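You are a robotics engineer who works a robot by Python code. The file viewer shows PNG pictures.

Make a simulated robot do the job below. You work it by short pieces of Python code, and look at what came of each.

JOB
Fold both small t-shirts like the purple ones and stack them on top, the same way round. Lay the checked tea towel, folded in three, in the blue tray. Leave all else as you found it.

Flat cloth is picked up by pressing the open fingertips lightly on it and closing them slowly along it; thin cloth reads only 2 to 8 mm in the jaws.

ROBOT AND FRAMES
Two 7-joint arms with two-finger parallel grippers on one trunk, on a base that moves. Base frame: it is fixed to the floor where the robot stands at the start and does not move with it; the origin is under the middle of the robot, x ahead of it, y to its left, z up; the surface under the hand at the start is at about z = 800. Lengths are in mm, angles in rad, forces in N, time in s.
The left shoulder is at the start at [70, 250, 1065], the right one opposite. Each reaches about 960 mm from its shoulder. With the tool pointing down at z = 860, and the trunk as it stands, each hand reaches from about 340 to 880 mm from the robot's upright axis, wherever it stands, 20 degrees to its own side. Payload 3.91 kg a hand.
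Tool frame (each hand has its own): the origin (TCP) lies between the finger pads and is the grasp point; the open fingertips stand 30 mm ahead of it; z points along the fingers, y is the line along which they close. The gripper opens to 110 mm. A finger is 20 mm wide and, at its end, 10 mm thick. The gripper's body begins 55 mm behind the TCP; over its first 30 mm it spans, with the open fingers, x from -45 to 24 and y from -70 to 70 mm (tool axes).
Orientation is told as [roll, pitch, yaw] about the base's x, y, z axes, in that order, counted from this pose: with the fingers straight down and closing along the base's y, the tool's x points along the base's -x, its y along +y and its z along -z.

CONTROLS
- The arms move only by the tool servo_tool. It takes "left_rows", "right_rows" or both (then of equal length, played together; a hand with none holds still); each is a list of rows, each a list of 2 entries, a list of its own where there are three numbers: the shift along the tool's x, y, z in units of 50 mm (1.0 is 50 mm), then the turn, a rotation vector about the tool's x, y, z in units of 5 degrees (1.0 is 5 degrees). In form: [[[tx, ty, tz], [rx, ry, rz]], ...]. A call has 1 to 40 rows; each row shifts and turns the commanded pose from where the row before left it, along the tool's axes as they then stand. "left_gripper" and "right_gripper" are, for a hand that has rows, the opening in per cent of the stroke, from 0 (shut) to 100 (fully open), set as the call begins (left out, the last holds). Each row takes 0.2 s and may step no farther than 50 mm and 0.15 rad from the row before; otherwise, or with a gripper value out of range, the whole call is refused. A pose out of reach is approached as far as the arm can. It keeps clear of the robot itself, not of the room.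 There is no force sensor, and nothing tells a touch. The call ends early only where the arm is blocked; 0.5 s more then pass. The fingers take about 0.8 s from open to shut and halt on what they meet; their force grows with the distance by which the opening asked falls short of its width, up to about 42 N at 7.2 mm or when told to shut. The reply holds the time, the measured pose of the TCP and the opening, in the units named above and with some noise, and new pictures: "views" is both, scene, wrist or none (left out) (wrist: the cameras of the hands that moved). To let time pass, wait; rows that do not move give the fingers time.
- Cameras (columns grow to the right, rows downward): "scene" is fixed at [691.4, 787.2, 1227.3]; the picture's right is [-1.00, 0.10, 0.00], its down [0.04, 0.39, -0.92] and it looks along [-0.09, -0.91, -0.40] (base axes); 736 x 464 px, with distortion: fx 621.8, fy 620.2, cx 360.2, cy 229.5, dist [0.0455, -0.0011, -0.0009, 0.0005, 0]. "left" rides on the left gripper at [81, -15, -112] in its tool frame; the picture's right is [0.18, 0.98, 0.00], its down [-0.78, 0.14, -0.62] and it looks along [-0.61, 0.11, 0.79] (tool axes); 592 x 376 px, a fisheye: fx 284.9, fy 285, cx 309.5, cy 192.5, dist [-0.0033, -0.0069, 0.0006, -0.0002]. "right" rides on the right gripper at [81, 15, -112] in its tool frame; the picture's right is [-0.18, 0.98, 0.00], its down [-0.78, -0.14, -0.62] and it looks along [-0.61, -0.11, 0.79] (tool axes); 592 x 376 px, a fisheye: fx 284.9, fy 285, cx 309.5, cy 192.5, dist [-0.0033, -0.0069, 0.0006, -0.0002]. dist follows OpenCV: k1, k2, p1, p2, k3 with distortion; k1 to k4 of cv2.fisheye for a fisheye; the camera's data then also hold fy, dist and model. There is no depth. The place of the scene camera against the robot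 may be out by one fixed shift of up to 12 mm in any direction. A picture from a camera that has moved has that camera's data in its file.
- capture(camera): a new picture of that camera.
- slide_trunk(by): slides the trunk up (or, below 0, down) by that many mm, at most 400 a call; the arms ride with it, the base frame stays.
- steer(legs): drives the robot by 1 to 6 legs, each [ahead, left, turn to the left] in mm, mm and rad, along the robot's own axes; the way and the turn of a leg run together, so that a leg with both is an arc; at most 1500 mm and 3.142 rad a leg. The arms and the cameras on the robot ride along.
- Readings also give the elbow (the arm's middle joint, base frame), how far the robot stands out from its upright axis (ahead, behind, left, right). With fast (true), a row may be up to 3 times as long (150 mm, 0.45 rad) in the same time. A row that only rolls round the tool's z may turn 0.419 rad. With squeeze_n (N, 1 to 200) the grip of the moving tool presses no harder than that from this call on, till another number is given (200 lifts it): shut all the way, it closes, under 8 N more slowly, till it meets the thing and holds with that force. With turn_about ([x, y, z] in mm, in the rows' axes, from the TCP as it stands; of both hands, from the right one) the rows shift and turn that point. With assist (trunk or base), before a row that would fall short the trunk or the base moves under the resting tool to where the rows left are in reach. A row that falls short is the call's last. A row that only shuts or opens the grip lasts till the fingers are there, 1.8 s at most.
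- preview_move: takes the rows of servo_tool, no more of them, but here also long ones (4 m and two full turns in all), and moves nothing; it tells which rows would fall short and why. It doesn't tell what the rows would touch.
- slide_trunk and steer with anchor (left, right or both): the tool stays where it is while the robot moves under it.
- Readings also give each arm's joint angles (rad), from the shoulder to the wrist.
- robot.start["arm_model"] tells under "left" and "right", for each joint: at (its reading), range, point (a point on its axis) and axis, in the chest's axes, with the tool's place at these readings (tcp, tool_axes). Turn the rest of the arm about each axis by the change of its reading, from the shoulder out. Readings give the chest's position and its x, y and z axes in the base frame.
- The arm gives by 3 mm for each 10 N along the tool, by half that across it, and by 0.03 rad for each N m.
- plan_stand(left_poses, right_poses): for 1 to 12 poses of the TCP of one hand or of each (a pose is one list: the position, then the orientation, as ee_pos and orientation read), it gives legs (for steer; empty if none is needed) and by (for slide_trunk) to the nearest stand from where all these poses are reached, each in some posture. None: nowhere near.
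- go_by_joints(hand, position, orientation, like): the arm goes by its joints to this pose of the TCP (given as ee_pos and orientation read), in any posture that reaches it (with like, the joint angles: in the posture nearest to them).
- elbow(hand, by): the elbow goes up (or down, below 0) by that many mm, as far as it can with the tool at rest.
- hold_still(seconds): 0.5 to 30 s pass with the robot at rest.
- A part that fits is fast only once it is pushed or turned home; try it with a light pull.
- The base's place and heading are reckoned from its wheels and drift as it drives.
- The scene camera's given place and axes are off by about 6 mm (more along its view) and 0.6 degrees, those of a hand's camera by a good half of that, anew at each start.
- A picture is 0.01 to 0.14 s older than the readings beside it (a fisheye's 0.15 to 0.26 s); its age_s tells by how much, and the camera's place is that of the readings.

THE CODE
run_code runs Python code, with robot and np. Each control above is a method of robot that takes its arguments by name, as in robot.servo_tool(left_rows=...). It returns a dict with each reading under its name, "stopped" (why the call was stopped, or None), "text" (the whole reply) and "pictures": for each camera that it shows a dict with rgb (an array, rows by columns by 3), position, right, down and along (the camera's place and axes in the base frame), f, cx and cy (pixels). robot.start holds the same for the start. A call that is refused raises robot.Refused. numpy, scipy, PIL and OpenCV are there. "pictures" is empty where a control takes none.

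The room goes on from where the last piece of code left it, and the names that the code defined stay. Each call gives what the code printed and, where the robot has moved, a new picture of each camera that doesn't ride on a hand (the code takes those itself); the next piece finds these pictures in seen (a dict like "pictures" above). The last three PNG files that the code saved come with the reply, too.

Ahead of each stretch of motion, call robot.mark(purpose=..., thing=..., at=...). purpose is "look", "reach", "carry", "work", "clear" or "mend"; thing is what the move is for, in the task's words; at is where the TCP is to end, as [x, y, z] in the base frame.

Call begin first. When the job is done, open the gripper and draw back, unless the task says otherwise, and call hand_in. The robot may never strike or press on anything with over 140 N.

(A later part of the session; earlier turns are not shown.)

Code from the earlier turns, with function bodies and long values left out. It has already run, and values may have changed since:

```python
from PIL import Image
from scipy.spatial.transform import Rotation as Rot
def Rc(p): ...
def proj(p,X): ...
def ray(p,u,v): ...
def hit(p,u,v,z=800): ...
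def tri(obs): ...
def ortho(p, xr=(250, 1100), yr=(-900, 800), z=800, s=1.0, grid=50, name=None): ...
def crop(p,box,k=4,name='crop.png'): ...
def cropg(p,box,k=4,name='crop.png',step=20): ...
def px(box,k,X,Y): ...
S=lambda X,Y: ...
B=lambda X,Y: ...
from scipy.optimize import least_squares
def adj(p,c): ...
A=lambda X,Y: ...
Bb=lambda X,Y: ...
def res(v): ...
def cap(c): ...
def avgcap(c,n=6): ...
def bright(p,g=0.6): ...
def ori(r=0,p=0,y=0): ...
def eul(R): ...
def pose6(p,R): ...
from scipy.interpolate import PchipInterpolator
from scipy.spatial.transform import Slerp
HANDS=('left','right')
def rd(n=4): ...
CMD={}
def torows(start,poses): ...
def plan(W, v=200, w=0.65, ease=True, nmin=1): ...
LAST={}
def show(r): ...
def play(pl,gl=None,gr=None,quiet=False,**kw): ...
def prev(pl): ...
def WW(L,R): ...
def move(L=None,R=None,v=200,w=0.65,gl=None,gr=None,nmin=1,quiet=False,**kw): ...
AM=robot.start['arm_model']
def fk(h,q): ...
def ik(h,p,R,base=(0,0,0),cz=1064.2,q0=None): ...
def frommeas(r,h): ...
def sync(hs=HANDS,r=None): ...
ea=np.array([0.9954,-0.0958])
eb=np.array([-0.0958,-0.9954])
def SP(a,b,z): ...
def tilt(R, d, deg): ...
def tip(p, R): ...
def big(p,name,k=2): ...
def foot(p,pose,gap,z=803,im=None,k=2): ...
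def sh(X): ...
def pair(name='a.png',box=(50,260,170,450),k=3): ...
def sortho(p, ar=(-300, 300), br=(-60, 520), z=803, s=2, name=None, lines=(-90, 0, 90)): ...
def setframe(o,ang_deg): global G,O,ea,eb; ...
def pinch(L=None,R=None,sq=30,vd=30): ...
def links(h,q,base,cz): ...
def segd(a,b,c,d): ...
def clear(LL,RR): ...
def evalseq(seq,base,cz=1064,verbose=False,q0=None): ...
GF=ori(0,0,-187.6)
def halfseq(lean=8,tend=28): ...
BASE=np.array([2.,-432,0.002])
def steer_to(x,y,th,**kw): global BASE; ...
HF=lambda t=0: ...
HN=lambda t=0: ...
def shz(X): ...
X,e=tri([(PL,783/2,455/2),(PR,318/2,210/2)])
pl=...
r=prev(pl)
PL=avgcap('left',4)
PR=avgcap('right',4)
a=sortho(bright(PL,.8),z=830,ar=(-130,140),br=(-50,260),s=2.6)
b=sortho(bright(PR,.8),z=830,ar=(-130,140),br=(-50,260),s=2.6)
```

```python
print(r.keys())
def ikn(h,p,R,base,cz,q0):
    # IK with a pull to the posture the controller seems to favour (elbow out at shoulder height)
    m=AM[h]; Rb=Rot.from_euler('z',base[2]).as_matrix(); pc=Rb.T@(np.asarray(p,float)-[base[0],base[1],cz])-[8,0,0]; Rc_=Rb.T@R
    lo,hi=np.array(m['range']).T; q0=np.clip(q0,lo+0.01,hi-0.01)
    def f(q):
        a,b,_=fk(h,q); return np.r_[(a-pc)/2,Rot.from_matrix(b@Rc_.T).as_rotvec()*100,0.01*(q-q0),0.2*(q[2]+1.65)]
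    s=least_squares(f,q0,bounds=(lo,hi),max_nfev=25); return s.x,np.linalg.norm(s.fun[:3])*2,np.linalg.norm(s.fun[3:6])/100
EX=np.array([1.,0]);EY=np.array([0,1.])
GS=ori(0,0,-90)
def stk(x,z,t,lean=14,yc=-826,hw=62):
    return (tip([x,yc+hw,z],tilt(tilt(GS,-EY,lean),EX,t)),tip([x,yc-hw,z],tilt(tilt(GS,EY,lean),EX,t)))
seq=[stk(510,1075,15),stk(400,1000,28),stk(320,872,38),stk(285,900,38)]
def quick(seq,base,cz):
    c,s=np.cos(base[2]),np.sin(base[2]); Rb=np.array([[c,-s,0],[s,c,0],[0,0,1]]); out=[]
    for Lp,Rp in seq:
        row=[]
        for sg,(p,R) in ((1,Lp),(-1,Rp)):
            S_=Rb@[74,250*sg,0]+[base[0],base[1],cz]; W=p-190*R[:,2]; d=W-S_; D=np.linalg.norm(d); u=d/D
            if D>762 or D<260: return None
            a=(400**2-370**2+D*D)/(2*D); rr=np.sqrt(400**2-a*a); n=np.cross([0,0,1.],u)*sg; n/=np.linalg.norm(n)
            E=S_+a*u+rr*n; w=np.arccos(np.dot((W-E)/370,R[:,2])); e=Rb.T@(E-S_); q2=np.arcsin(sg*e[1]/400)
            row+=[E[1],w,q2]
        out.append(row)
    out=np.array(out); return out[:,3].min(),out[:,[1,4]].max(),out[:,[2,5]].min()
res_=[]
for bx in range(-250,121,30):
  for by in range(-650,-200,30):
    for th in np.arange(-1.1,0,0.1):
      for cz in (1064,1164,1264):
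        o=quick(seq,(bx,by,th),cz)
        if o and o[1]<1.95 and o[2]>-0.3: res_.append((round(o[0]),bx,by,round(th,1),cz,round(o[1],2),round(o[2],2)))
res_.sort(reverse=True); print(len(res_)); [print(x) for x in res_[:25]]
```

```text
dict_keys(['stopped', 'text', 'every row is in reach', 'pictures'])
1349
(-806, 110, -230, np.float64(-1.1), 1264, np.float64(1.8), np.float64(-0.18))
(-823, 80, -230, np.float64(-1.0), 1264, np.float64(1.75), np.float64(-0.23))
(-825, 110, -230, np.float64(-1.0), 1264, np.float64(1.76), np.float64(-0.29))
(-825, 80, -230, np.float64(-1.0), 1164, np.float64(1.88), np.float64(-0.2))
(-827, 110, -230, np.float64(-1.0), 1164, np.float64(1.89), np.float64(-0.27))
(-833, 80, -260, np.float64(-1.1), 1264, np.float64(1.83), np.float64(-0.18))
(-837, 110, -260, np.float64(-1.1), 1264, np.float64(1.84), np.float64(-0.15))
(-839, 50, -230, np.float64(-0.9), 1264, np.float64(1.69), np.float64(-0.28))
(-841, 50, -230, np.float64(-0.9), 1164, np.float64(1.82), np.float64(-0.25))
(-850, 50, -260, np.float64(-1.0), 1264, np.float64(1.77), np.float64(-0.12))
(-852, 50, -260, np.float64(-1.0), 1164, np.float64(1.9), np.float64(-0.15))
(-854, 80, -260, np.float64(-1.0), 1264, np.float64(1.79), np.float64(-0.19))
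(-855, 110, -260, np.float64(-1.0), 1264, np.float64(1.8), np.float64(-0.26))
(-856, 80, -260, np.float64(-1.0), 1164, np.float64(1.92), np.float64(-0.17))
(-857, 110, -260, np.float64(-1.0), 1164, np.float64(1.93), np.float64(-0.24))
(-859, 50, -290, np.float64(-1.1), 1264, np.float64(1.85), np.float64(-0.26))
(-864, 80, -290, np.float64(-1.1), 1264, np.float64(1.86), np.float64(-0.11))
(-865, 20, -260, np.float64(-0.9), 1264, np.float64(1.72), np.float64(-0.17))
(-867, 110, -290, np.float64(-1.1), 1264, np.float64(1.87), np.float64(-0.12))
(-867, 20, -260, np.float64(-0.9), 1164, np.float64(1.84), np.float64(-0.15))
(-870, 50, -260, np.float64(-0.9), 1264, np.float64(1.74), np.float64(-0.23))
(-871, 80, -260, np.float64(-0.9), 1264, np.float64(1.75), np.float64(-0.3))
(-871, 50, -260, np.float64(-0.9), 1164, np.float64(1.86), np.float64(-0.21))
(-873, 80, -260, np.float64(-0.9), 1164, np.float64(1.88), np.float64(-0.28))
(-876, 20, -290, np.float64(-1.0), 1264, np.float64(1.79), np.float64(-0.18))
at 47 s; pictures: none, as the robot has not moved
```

```python
def evalseq(seq,base,cz=1064,verbose=False,q0=None):
    q={h:np.array(LAST['r'][h+'_joint angles']) for h in HANDS} if q0 is None else dict(q0); worst=1e9; err=0; ey=0
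    for L_,R_ in seq:
        e=0
        for h,ps in (('left',L_),('right',R_)):
            q[h],e1,e2=ikn(h,ps[0],ps[1],base,cz,q[h]); e=max(e,e1+200*e2)
        lr=links('right',q['right'],base,cz)
        c=clear(links('left',q['left'],base,cz),lr); worst=min(worst,c); err=max(err,e); ey=min(ey,lr[0][1][1])
        if verbose: print(L_[0].round(0),q['left'].round(2),R_[0].round(0),q['right'].round(2),'clear',round(c),'err',round(e,1),'elbow',lr[0][1].round(0))
    return round(worst),round(float(err),1),round(ey)
q0={'left':np.array([1.6,0.2,-1.6,1.4,1.8,-1.5,-0.5]),'right':np.array([1.6,0.3,-1.6,1.6,-1.6,1.4,-0.5])}
for base in [(20,-320,-0.85),(-40,-350,-0.75),(-70,-400,-0.65),(-100,-420,-0.55)]:
    print(base,evalseq(seq,base,1164,verbose=True,q0=q0))
ln=14
PF=lambda t=0:tilt(tilt(GF,-ea,ln),eb,t); PN=lambda t=0:tilt(tilt(GF,ea,ln),eb,t)
q0['right'][6]=1.4;q0['left'][6]=-1.8
print(evalseq([(tip(SP(70,b,z),PF(t)),tip(SP(-54,b,z),PN(t))) for b,z,t in [(192,807,-10),(130,930,0),(60,1040,0),(60,1090,0)]],BASE,1066,True,q0))
```

```text
[ 502. -757. 1103.] [ 1.8   0.45 -1.58  1.66  1.44 -1.55  0.45] [ 502. -895. 1103.] [ 1.74  0.2  -1.57  0.91 -1.18  1.47 -1.73] clear 35 err 0.0 elbow [  94. -874. 1232.]
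[ 386. -757. 1026.] [ 1.7   0.23 -1.65  1.83  1.18 -1.69  0.8 ] [ 386. -895. 1026.] [ 1.62  0.65 -1.59  1.54 -1.28  1.1  -1.64] clear 35 err 0.0 elbow [ -71. -938. 1182.]
[ 302. -757.  895.] [ 1.45 -0.01 -1.79  1.77  0.88 -1.84  0.98] [ 302. -895.  895.] [ 1.38  0.9  -1.65  1.77 -1.39  0.73 -1.79] clear 35 err 0.0 elbow [-174. -935. 1115.]
[ 267. -757.  923.] [ 1.36 -0.06 -1.65  1.77  0.8  -2.    0.92] [ 267. -895.  923.] [ 1.43  1.   -1.65  1.86 -1.36  0.77 -1.8 ] clear 35 err 0.0 elbow [-211. -930. 1131.]
(20, -320, -0.85) (35, 0.0, -938)
[ 502. -757. 1103.] [ 1.74  0.43 -1.52  1.57  1.41 -1.54  0.28] [ 502. -895. 1103.] [ 1.73  0.19 -1.57  0.85 -1.2   1.47 -1.68] clear 35 err 0.0 elbow [  91. -892. 1230.]
[ 386. -757. 1026.] [ 1.7   0.27 -1.65  1.81  1.15 -1.62  0.66] [ 386. -895. 1026.] [ 1.63  0.65 -1.6   1.54 -1.32  1.07 -1.54] clear 35 err 0.0 elbow [ -69. -974. 1185.]
[ 302. -757.  895.] [ 1.44  0.05 -1.78  1.81  0.81 -1.78  0.87] [ 302. -895.  895.] [ 1.38  0.9  -1.65  1.8  -1.52  0.7  -1.61] clear 35 err 0.0 elbow [-172. -981. 1114.]
[ 267. -757.  923.] [ 1.36  0.   -1.65  1.83  0.76 -1.94  0.82] [ 267. -895.  923.] [ 1.43  1.   -1.65  1.89 -1.49  0.73 -1.61] clear 35 err 0.0 elbow [-210. -980. 1130.]
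(-40, -350, -0.75) (35, 0.0, -981)
[ 502. -757. 1103.] [ 1.79  0.43 -1.57  1.57  1.46 -1.47  0.2 ] [ 502. -895. 1103.] [ 1.74  0.28 -1.57  1.   -1.23  1.42 -1.53] clear 35 err 0.0 elbow [  88. -950. 1231.]
[ 386. -757. 1026.] [ 1.7   0.29 -1.65  1.86  1.15 -1.58  0.6 ] [ 386. -895. 1026.] [ 1.65  0.71 -1.63  1.66 -1.39  1.03 -1.37] clear 35 err 0.0 elbow [  -60. -1031.  1190.]
[ 302. -757.  895.] [ 1.41  0.09 -1.76  1.89  0.75 -1.78  0.8 ] [ 302. -895.  895.] [ 1.37  0.95 -1.65  1.92 -1.71  0.68 -1.35] clear 35 err 0.0 elbow [ -161. -1042.  1113.]
[ 267. -757.  923.] [ 1.35  0.04 -1.65  1.92  0.72 -1.93  0.77] [ 267. -895.  923.] [ 1.41  1.05 -1.65  2.02 -1.68  0.71 -1.35] clear 35 err 0.0 elbow [ -198. -1042.  1129.]
(-70, -400, -0.65) (35, 0.0, -1042)
[ 502. -757. 1103.] [ 1.77  0.35 -1.57  1.46  1.47 -1.45  0.08] [ 502. -895. 1103.] [ 1.75  0.36 -1.59  1.04 -1.24  1.41 -1.47] clear 35 err 0.0 elbow [  89. -973. 1232.]
[ 386. -757. 1026.] [ 1.7   0.25 -1.65  1.81  1.14 -1.52  0.5 ] [ 386. -895. 1026.] [ 1.67  0.78 -1.65  1.7  -1.43  1.02 -1.29] clear 35 err 0.0 elbow [  -53. -1055.  1193.]
[ 302. -757.  895.] [ 1.41  0.08 -1.76  1.87  0.72 -1.72  0.71] [ 302. -895.  895.] [ 1.36  1.02 -1.65  1.96 -1.81  0.68 -1.22] clear 35 err 0.0 elbow [ -151. -1070.  1115.]
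[ 267. -757.  923.] [ 1.35  0.03 -1.65  1.91  0.7  -1.87  0.69] [ 267. -895.  923.] [ 1.41  1.11 -1.65  2.07 -1.78  0.71 -1.22] clear 35 err 0.0 elbow [ -188. -1071.  1131.]
(-100, -420, -0.55) (35, 0.0, -1071)
[ 675. -282.  836.] [ 1.55  0.3  -1.67  1.39  1.77 -1.69 -1.8 ] [ 538. -264.  836.] [ 1.51  0.41 -1.65  2.1  -1.9   1.32  1.52] clear 35 err 0.0 elbow [ 381. -643. 1042.]
[ 684. -216.  959.] [ 1.7   0.53 -1.57  1.58  1.93 -1.71 -1.84] [ 547. -197.  959.] [ 1.77  0.15 -1.54  1.95 -1.61  1.55  1.57] clear 35 err 0.0 elbow [ 432. -555. 1146.]
[ 694. -146. 1069.] [ 1.94  0.65 -1.62  1.58  2.1  -1.83 -1.92] [ 556. -128. 1069.] [ 1.94 -0.02 -1.41  1.71 -1.43  1.65  1.54] clear 35 err 0.0 elbow [ 439. -483. 1213.]
[ 694. -146. 1119.] [ 2.03  0.62 -1.64  1.51  2.17 -1.89 -1.94] [ 556. -128. 1119.] [ 2.15 -0.01 -1.5   1.64 -1.23  1.55  1.45] clear 35 err 0.0 elbow [ 401. -475. 1288.]
(35, 0.0, -643)
at 47 s; pictures: none, as the robot has not moved
```

```python
def plan(W,v=200,w=0.65,ease=True,nmin=1,fast=False):
    K=len(next(iter(W.values()))); full={}; lim=2.9 if fast else 0.995
    for h,l in W.items():
        f=[CMD[h]]
        for p,R in l: f.append((np.asarray(p,float) if p is not None else f[-1][0],R if R is not None else f[-1][1]))
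        full[h]=f
    vs=v if np.ndim(v) else [v]*K
    dt=[max(1e-3,max(max(np.linalg.norm(f[i+1][0]-f[i][0])/vs[i],Rot.from_matrix(f[i][1].T@f[i+1][1]).magnitude()/w) for f in full.values())) for i in range(K)]
    T=np.r_[0,np.cumsum(dt)]
    N=max(nmin,int(np.ceil(T[-1]/0.2))+(1 if ease and T[-1]>0.5 else 0))
    while True:
        sp=np.ones(N)
        if ease and N>=4: sp[0]=sp[-1]=0.5
        ts=np.minimum(np.cumsum(sp)/sp.sum()*T[-1],T[-1]); out={}; ok=True
        for h,f in full.items():
            ps=PchipInterpolator(T,np.array([a[0] for a in f]))(ts)
            Rs=Slerp(T,Rot.from_matrix(np.array([a[1] for a in f])))(ts).as_matrix()
            out[h]=list(zip(ps,Rs))
            for r in torows(CMD[h],out[h]):
                if np.linalg.norm(r[0])>lim or np.linalg.norm(r[1])*np.radians(5)>0.15*lim: ok=False
        if ok: return out
        N+=1
def prev(pl,**kw):
    r=robot.preview_move(**{h+'_rows':torows(CMD[h],pl[h][:40]) for h in pl},**kw); print(len(next(iter(pl.values()))),'rows:',r['text']); return 'every row is in reach' in r['text']
robot.mark(purpose="reach",thing="orange t-shirt",at=[float(x) for x in SP(70,192,837)])
pl=plan(WW([tip(SP(71,191,860),PF(-3)),tip(SP(71,192,853),PF(-7)),tip(SP(71,193,845),PF(-10))],
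  [tip(SP(-57,191,865),tilt(ori(0,0,-67.6),ea,14)),tip(SP(-57,192,858),tilt(ori(0,0,-127.6),ea,14)),tip(SP(-55,194,845),PN(-10))]),w=1.5,fast=True)
if prev(pl):
    play(pl,gl=50,gr=50,fast=True)
    PS=cap('scene');PL=cap('left');PR=cap('right')
    Image.fromarray(foot(PL,CMD['left'],50,815)).save('b.png'); Image.fromarray(foot(PR,CMD['right'],50,815)).save('c.png')
```

```text
12 rows: every row is in reach
left [ 676.1 -283.2  873.2] [-10.3 -14.1 174.8] gap 50.3 cmd [ 676.3 -283.2  873.7] q [1.674, 0.284, -1.758, 1.388, 1.892, -1.665, -1.812]
right [ 537.7 -266.7  872.8] [-10.2  13.5 170. ] gap 49.7 cmd [ 536.9 -265.6  873.7] q [1.487, 0.419, -1.518, 2.107, -1.854, 1.431, 1.487]
t 51.0 stopped None base [99.0, -120.0, -0.36] chest [103.2, -120.3, 1067.1]
at 51 s; pictures: scene, b.png, c.png
```

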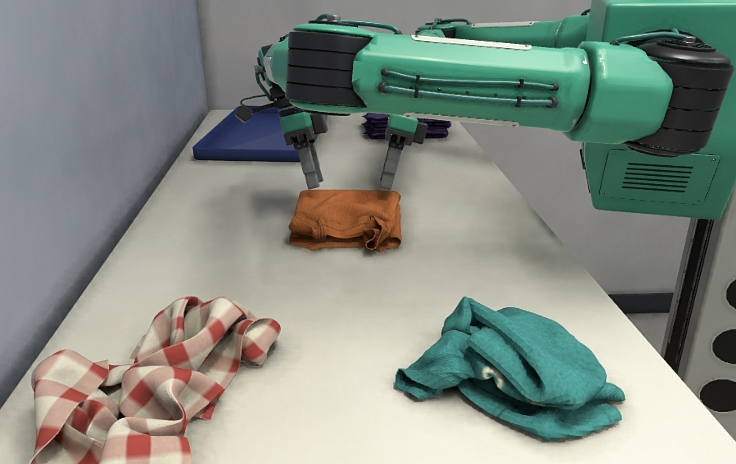

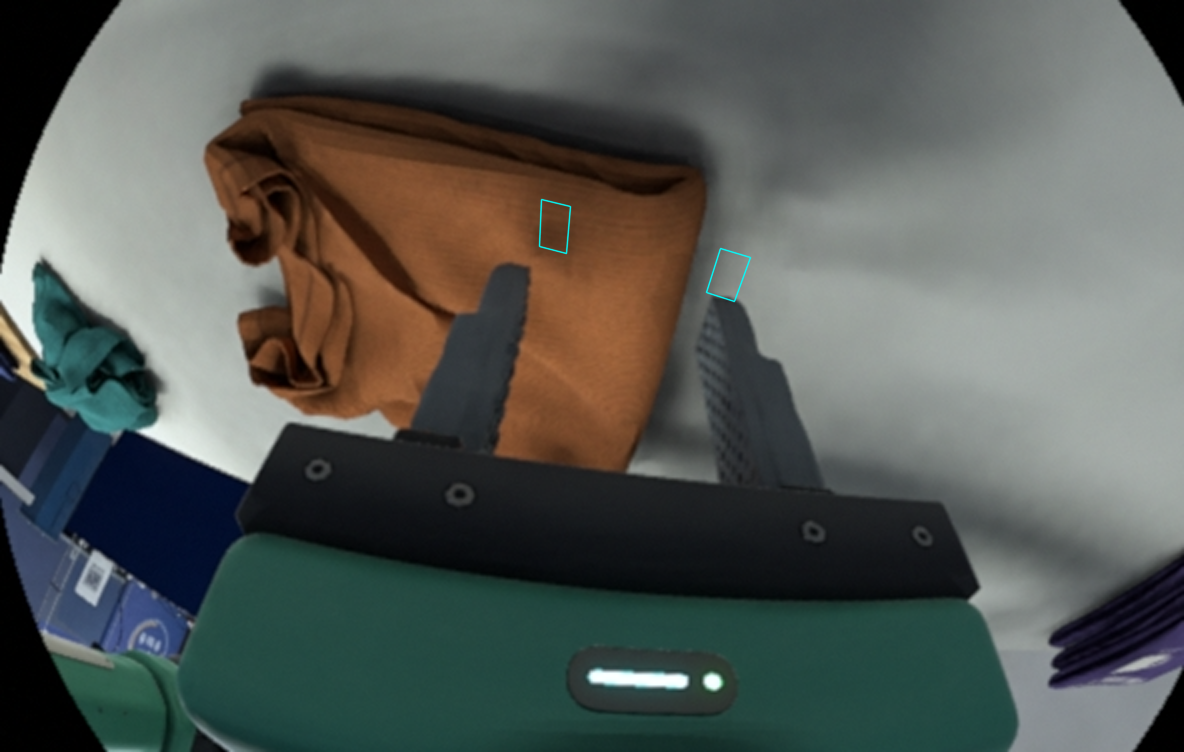

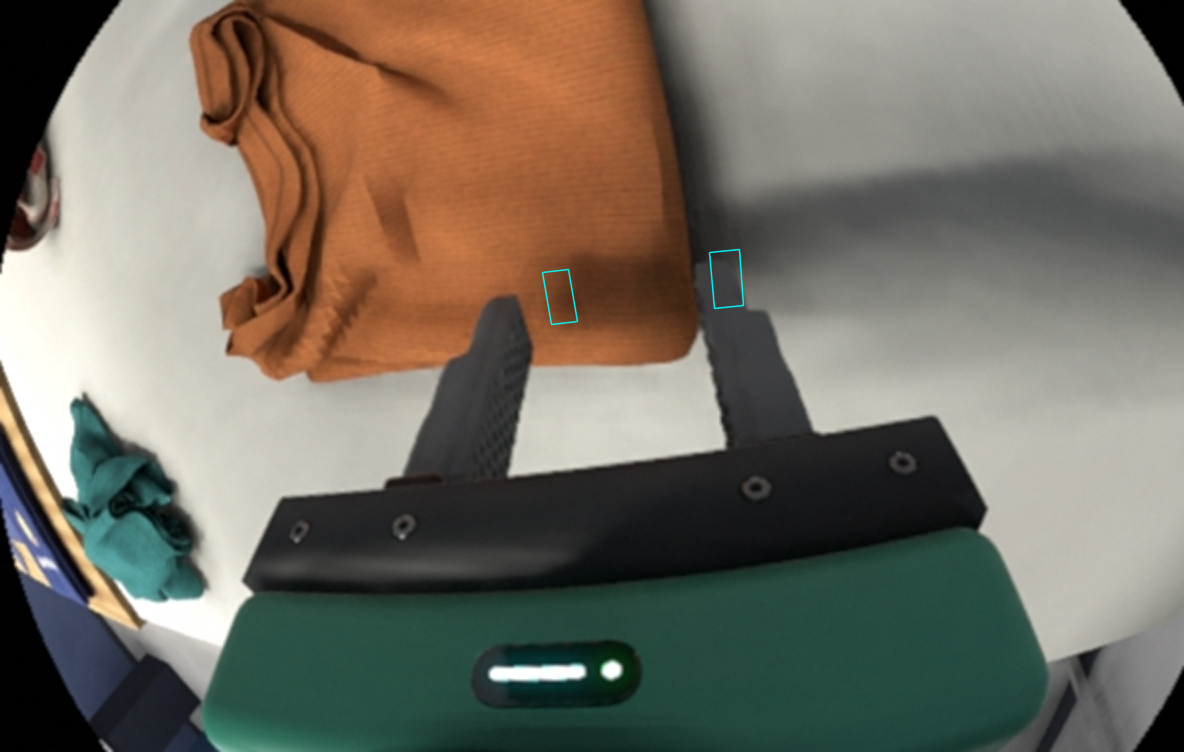

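```python
MK=dict(purpose="carry",thing="orange t-shirt",at=[305,-757,895])
pinch(tip(SP(71,190,808.5),PF(-10)),tip(SP(-55,192,808.5),PN(-10)),vd=45,sq=35)
PS=cap('scene');PL=cap('left');PR=cap('right'); pair('b.png',(40,260,120,450),3); cropg(PS,(260,150,440,270),7,'a.png')
```

```text
touch z [(836.7, np.float64(837.2)), (837.5, np.float64(837.2))]
left [ 678.2 -280.1  839.5] [-10.5 -13.8 175. ] gap 9.4 cmd [ 676.7 -280.2  837.2] q [1.639, 0.283, -1.794, 1.382, 1.862, -1.616, -1.822]
right [ 536.4 -262.8  839.7] [-10.5  13.9 170. ] gap 8.9 cmd [ 537.1 -263.6  837.2] q [1.443, 0.415, -1.573, 2.1, -1.927, 1.384, 1.496]
t 54.7 stopped None base [99.0, -120.0, -0.36] chest [101.9, -118.4, 1067.2]
at 55 s; pictures: scene, b.png, a.png
```

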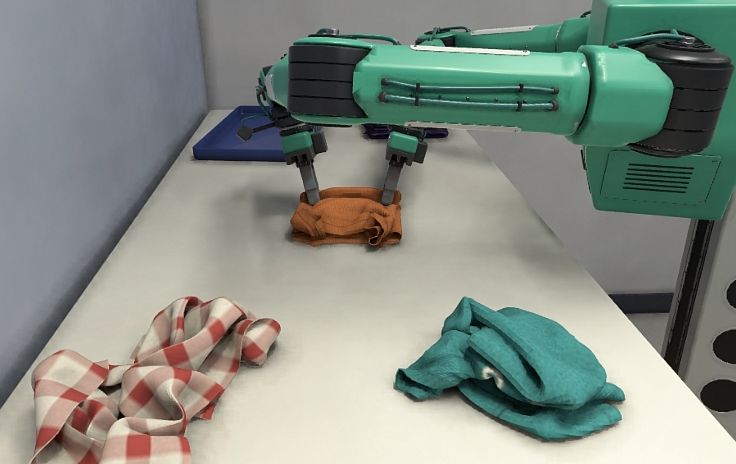

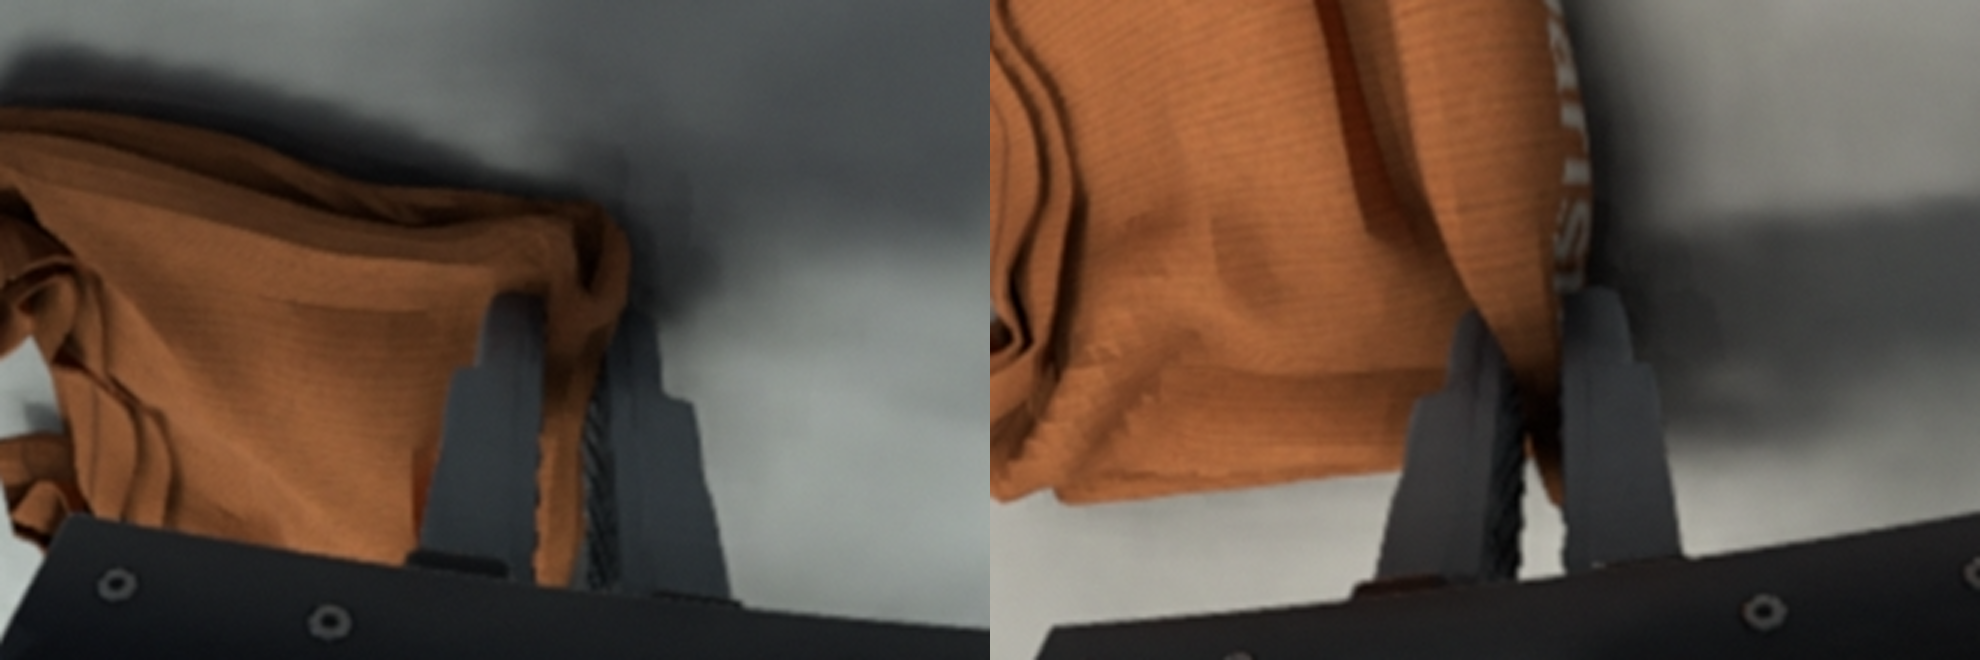

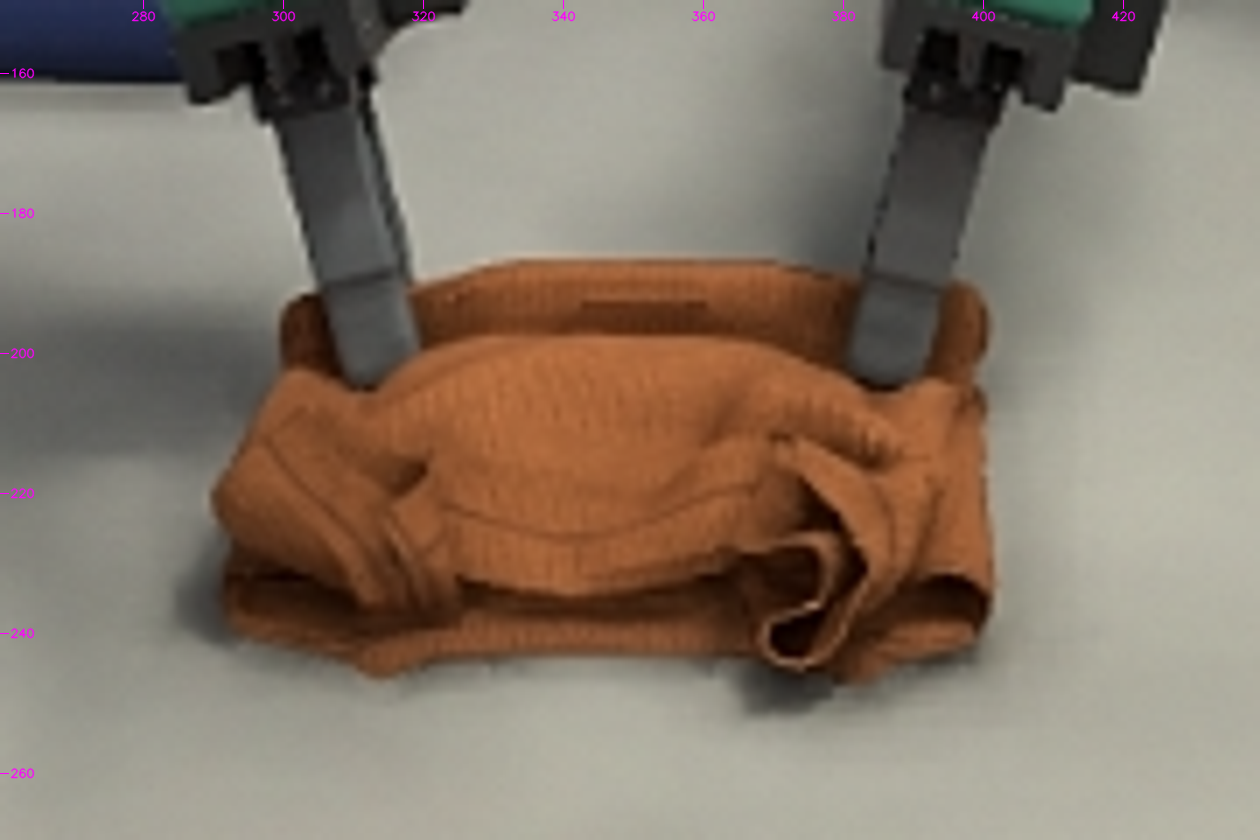

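```python
path=[(178,850,-8),(140,920,-4),(95,975,0),(80,1000,0)]
pl=plan(WW([tip(SP(71,b,z),PF(t)) for b,z,t in path],[tip(SP(-55,b+2,z),PN(t)) for b,z,t in path]),v=150)
if prev(pl):
    play(pl,quiet=True)
    r=robot.slide_trunk(by=100); LAST['r']=r
    for h in HANDS: CMD[h]=(CMD[h][0]+[0,0,100],CMD[h][1])
    show(r)
    PS=cap('scene');PL=cap('left');PR=cap('right'); big(PL,'b.png'); big(PR,'c.png'); cropg(PS,(230,0,470,240),5,'a.png')
```

```text
9 rows: every row is in reach
left [ 696.2 -163.3 1126.4] [  0.2 -14.2 172.2] gap 8.1 cmd [ 691.9 -166.2 1129.1] q [1.876, 0.625, -1.628, 1.588, 2.053, -1.772, -1.908]
right [ 555.3 -148.4 1128.7] [  0.3  13.9 172.3] gap 8.0 cmd [ 552.4 -149.6 1129.1] q [1.792, 0.017, -1.37, 1.801, -1.555, 1.719, 1.56]
t 59.0 stopped None base [99.0, -120.0, -0.36] chest [104.7, -117.4, 1166.0]
at 59 s; pictures: scene, b.png, c.png, a.png
```

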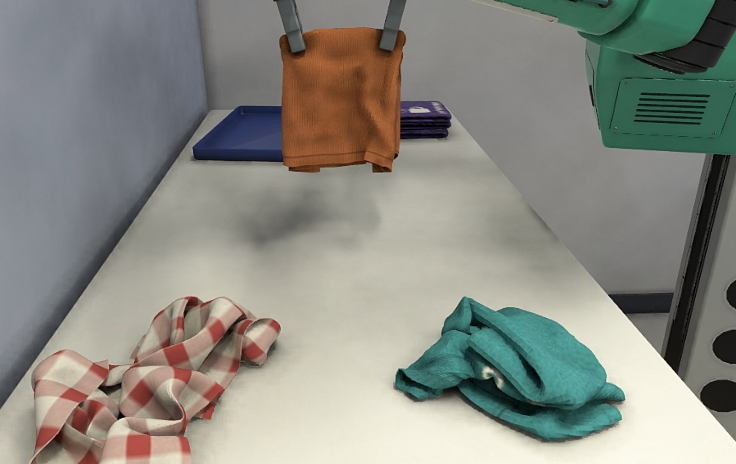

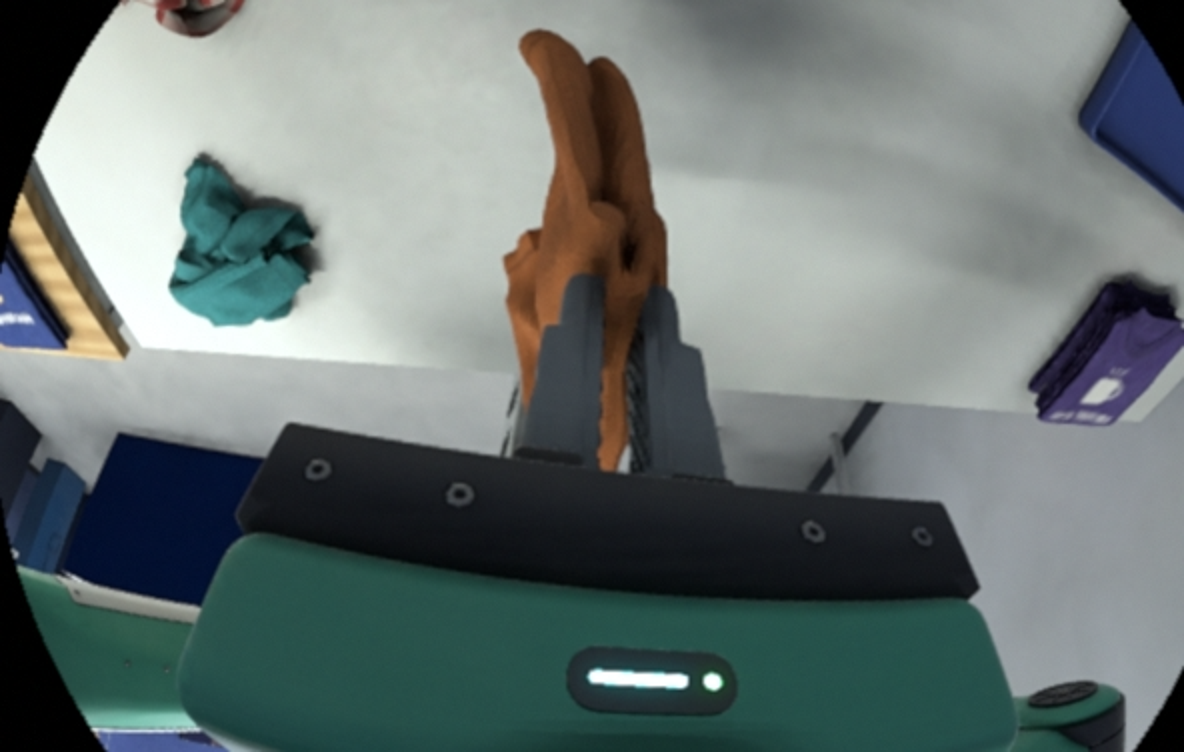

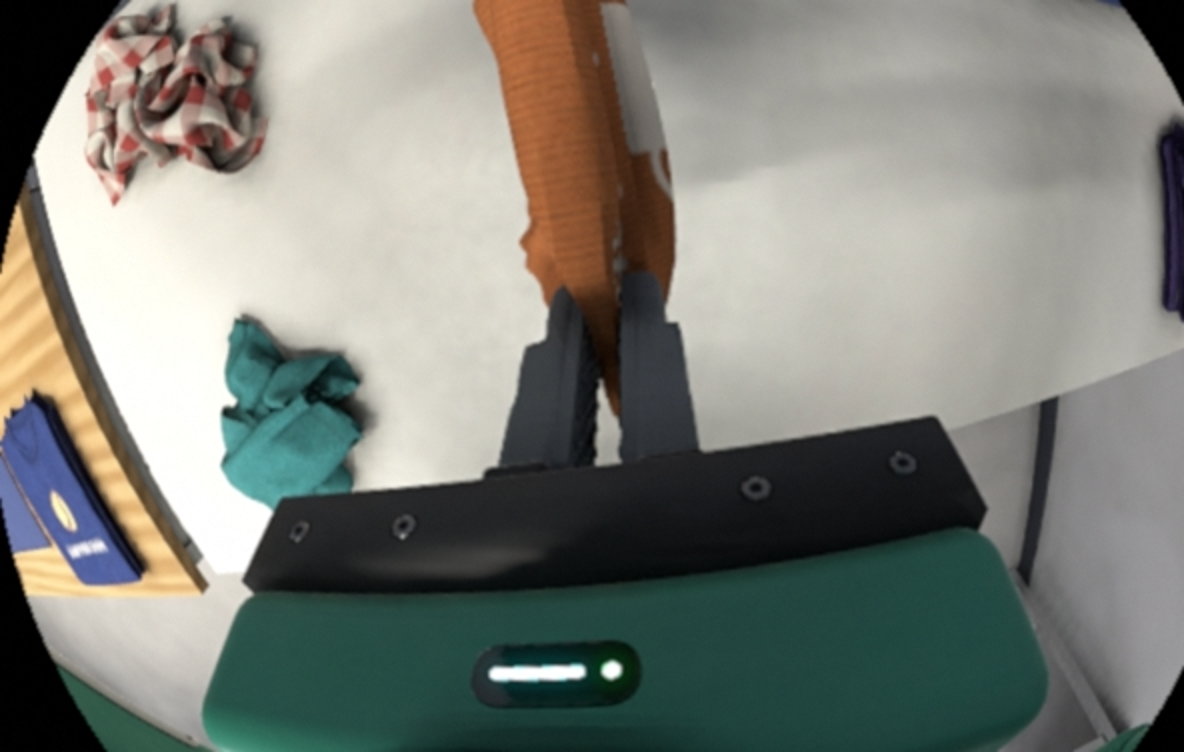

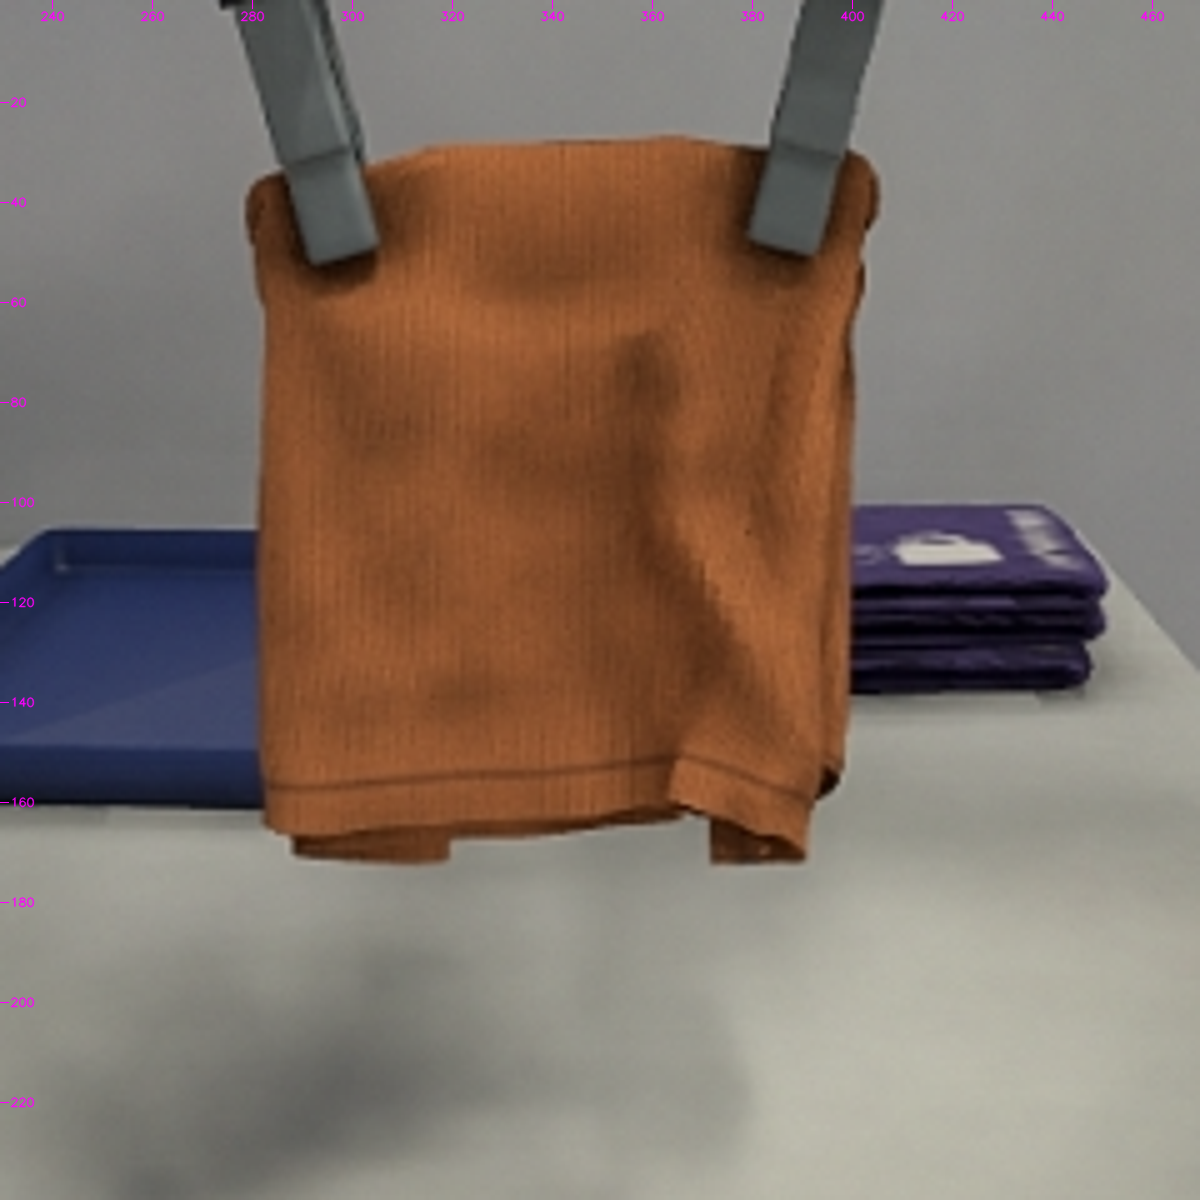

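```python
def hitplane(p,u,v,X0,n):
    d=ray(p,u,v); return p['position']+d*np.dot(np.asarray(X0)-p['position'],n)/np.dot(d,n)
n=np.r_[eb,0]
for uv,b in [((340,28),80),((295,52),70),((387,50),70),((330,166.5),65),((305,171.5),70),((380,172),60),((397,156),95),((280,40),80),((405,38),80)]:
    print(uv,shz(hitplane(PS,*uv,SP(0,b,0),n)))
print(shz(CMD['left'][0]+30*CMD['left'][1][:,2]),shz(CMD['right'][0]+30*CMD['right'][1][:,2]))
TB=np.array([10,-325,-0.82])
def via_base(pose,bfrom,bto):
    Rz=Rot.from_euler('z',bto[2]-bfrom[2]).as_matrix(); return (Rz@(pose[0]-[bfrom[0],bfrom[1],0])+[bto[0],bto[1],0],Rz@pose[1])
Lg,Rg=[via_base(x,TB,BASE) for x in stk(530,1085,12,yc=-822,hw=63)]
print(Lg[0],Rg[0],BASE)
def pairpath(Lg,Rg,n=6,dirn=+1):
    # rigid-like motion of the two hands about their midpoint
    tp=lambda P_:P_[0]+30*P_[1][:,2]
    l0,r0,l1,r1=tp(CMD['left']),tp(CMD['right']),tp(Lg),tp(Rg)
    a0=np.arctan2(*(l0-r0)[1::-1]); a1=np.arctan2(*(l1-r1)[1::-1]); da=(a1-a0+np.pi)%(2*np.pi)-np.pi
    Ls,Rs=[],[]
    for s in np.linspace(0,1,n+1)[1:]:
        m=(1-s)*(l0+r0)/2+s*(l1+r1)/2; Rz=Rot.from_euler('z',da*s).as_matrix(); Rb=Rot.from_euler('z',-da).as_matrix()
        d=Rz@((1-s)*(l0-r0)+s*Rb@(l1-r1))/2
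        for lst,sg,A0,A1 in ((Ls,1,CMD['left'][1],Lg[1]),(Rs,-1,CMD['right'][1],Rg[1])):
            Rr=Rz@Slerp([0,1],Rot.from_matrix([A0,Rb@A1]))(s).as_matrix(); lst.append(tip(m+sg*d,Rr))
    return Ls,Rs
Ls,Rs=pairpath(Lg,Rg)
pl=plan(WW(Ls,Rs),v=200,w=0.7); prev(pl)
print(evalseq(list(zip(Ls,Rs)),BASE,1166,True))
```

```text
(340, 28) [  13.6   80.  1127.4]
(295, 52) [  79.7   70.  1094.8]
(387, 50) [ -55.3   70.  1098.1]
(330, 166.5) [ 31.8  65.  920.9]
(305, 171.5) [ 72.4  70.  910.5]
(380, 172) [-47.2  60.  914.3]
(397, 156) [-73.9  95.  929.9]
(280, 40) [ 102.5   80.  1110.3]
(405, 38) [ -81.3   80.  1113.6]
[  71.   80. 1100.] [ -55.   82. 1100.]
[ 749.57952239 -272.48373259 1113.4727731 ] [ 812.06335791 -398.34208032 1113.4727731 ] [  99.4786     -118.7948       -0.35918712]
17 rows: every row is in reach
[ 717. -169. 1127.] [ 1.87  0.66 -1.65  1.56  2.06 -1.66 -1.63] [ 581. -203. 1127.] [ 1.81  0.16 -1.44  1.81 -1.53  1.59  1.07] clear 37 err 0.0 elbow [ 426. -558. 1265.]
[ 734. -175. 1124.] [ 1.87  0.69 -1.65  1.57  2.02 -1.55 -1.31] [ 618. -254. 1124.] [ 1.82  0.27 -1.49  1.76 -1.49  1.5   0.55] clear 37 err 0.0 elbow [ 403. -596. 1265.]
[ 742. -186. 1121.] [ 1.87  0.7  -1.65  1.61  1.94 -1.45 -0.93] [ 661. -301. 1121.] [ 1.87  0.33 -1.61  1.63 -1.38  1.37 -0.02] clear 37 err 0.0 elbow [ 385. -614. 1281.]
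[ 745. -205. 1119.] [ 1.91  0.67 -1.7   1.66  1.84 -1.35 -0.52] [ 710. -341. 1119.] [ 1.86  0.33 -1.65  1.43 -1.28  1.35 -0.59] clear 37 err 0.0 elbow [ 387. -614. 1275.]
[ 747. -234. 1116.] [ 2.    0.58 -1.83  1.66  1.77 -1.27 -0.08] [ 761. -374. 1116.] [ 1.81  0.26 -1.64  1.15 -1.2   1.41 -1.17] clear 37 err 0.0 elbow [ 407. -593. 1259.]
[ 750. -272. 1113.] [ 2.01  0.44 -1.86  1.59  1.69 -1.32  0.35] [ 812. -398. 1113.] [ 1.74  0.11 -1.55  0.74 -1.2   1.56 -1.76] clear 37 err 0.0 elbow [ 442. -539. 1236.]
(37, 0.0, -614)
at 60 s; pictures: scene
```

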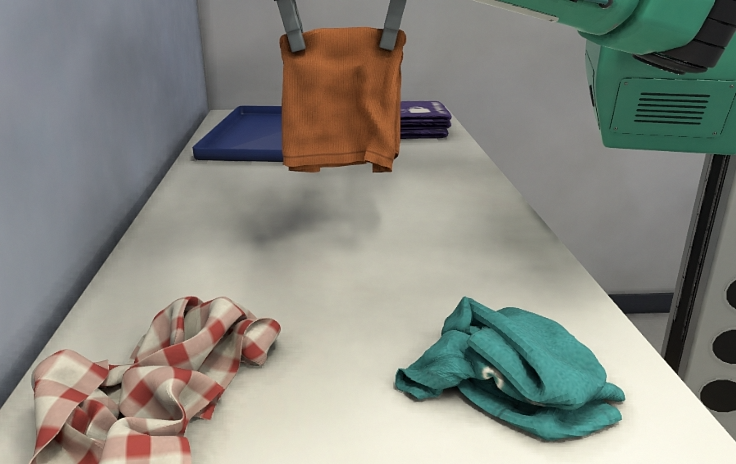

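```python
play(pl,quiet=True)
rel={h:via_base(CMD[h],BASE,np.zeros(3)) for h in HANDS}
steer_to(*TB)
for h in HANDS: print(h,via_base(rel[h],np.zeros(3),BASE)[0].round(1))
print(LAST['r']['right_elbow'],LAST['r']['stands out'])
PS=cap('scene');PL=cap('left');PR=cap('right'); big(PL,'b.png'); big(PR,'c.png'); cropg(PS,(280,0,520,160),5,'a.png')
```

```text
left [ 523.7 -754.1 1112.4] [ 12.5 -13.8 -92.9] gap 7.5 cmd [ 523.7 -754.1 1112.4] q [2.035, 0.438, -1.888, 1.592, 1.7, -1.299, 0.346]
right [ 520.3 -892.8 1114.8] [ 12.3  13.5 -86.9] gap 7.6 cmd [ 520.3 -892.8 1114.8] q [1.655, 0.093, -1.278, 0.745, -1.466, 1.669, -1.73]
t 66.6 stopped None base [8.5, -329.3, -0.824] chest [11.9, -329.8, 1167.9]
left [ 521.2 -756.7 1113.5]
right [ 520.7 -897.3 1113.5]
[132.9, -846.8, 1203.6] [829.0, 290.0, 481.0, 352.0]
at 67 s; pictures: scene, b.png, c.png, a.png
```

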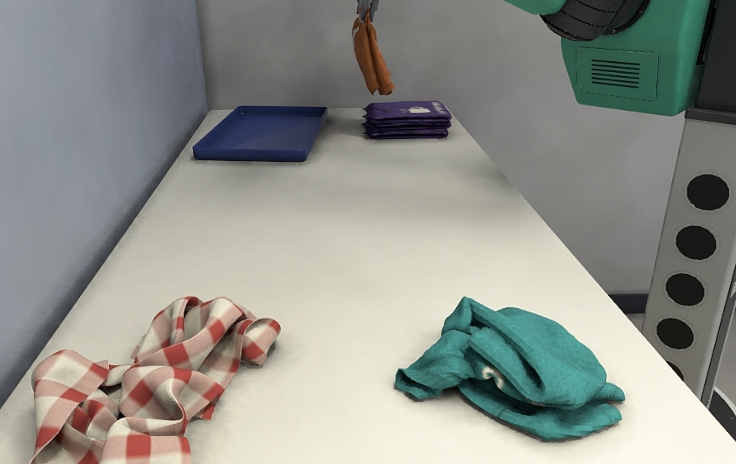

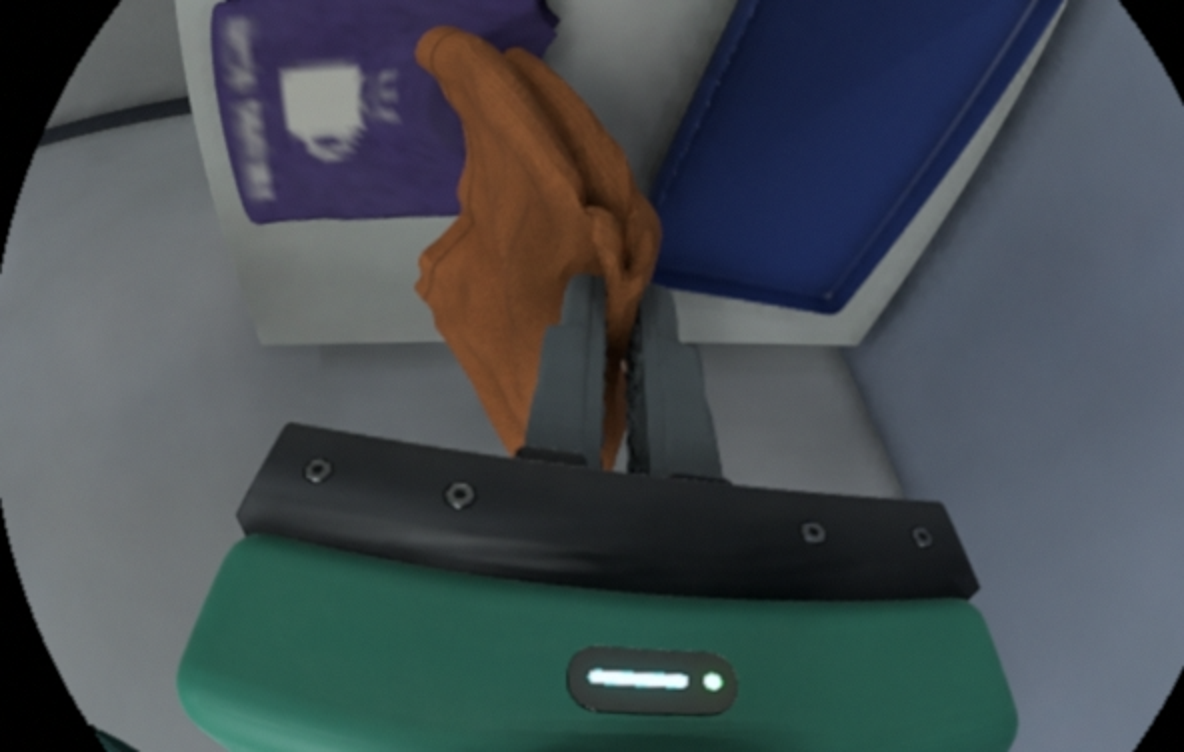

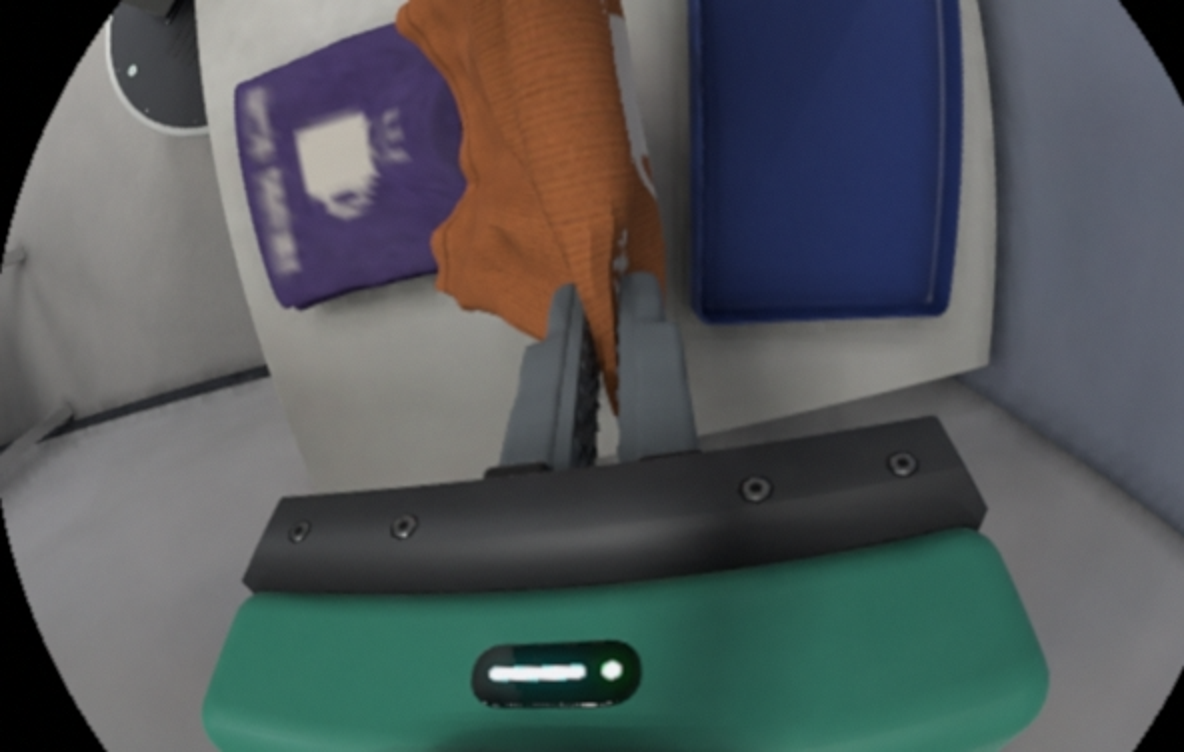

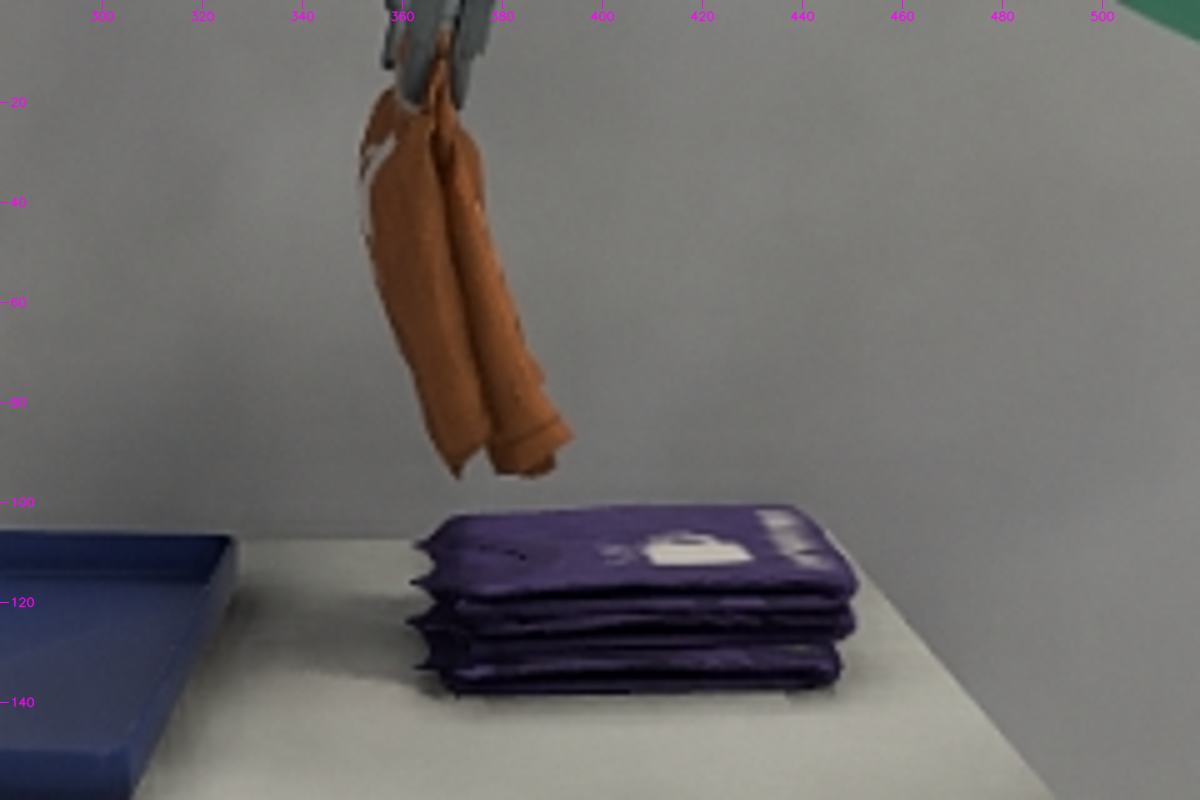

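```python
PS=cap('scene');PL=cap('left');PR=cap('right')
a=ortho(bright(PL),xr=(250,620),yr=(-980,-680),z=851,s=2.4);b=ortho(bright(PR),xr=(250,620),yr=(-980,-680),z=851,s=2.4); Image.fromarray(np.hstack([a,b])).save('b.png')
cropg(PS,(280,0,520,160),5,'a.png')
for uv,y in [((371,94.5),-772),((394,87),-735),((385,94),-745),((366,21),-763),((352,30),-822)]: print(uv,hitplane(PS,*uv,[0,y,0],[0,1,0]).round(0))
print(CMD['left'][0]+30*CMD['left'][1][:,2])
ortho(PR,xr=(550,1050),yr=(-1100,-500),z=800,s=1.6,name='c.png')
```

```text
(371, 94.5) [ 515. -772.  903.]
(394, 87) [ 462. -735.  927.]
(385, 94) [ 483. -745.  909.]
(366, 21) [ 529. -763. 1079.]
(352, 30) [ 558. -822. 1053.]
[ 529.82347847 -761.38525592 1083.94955084]
at 69 s; pictures: b.png, a.png, c.png
```

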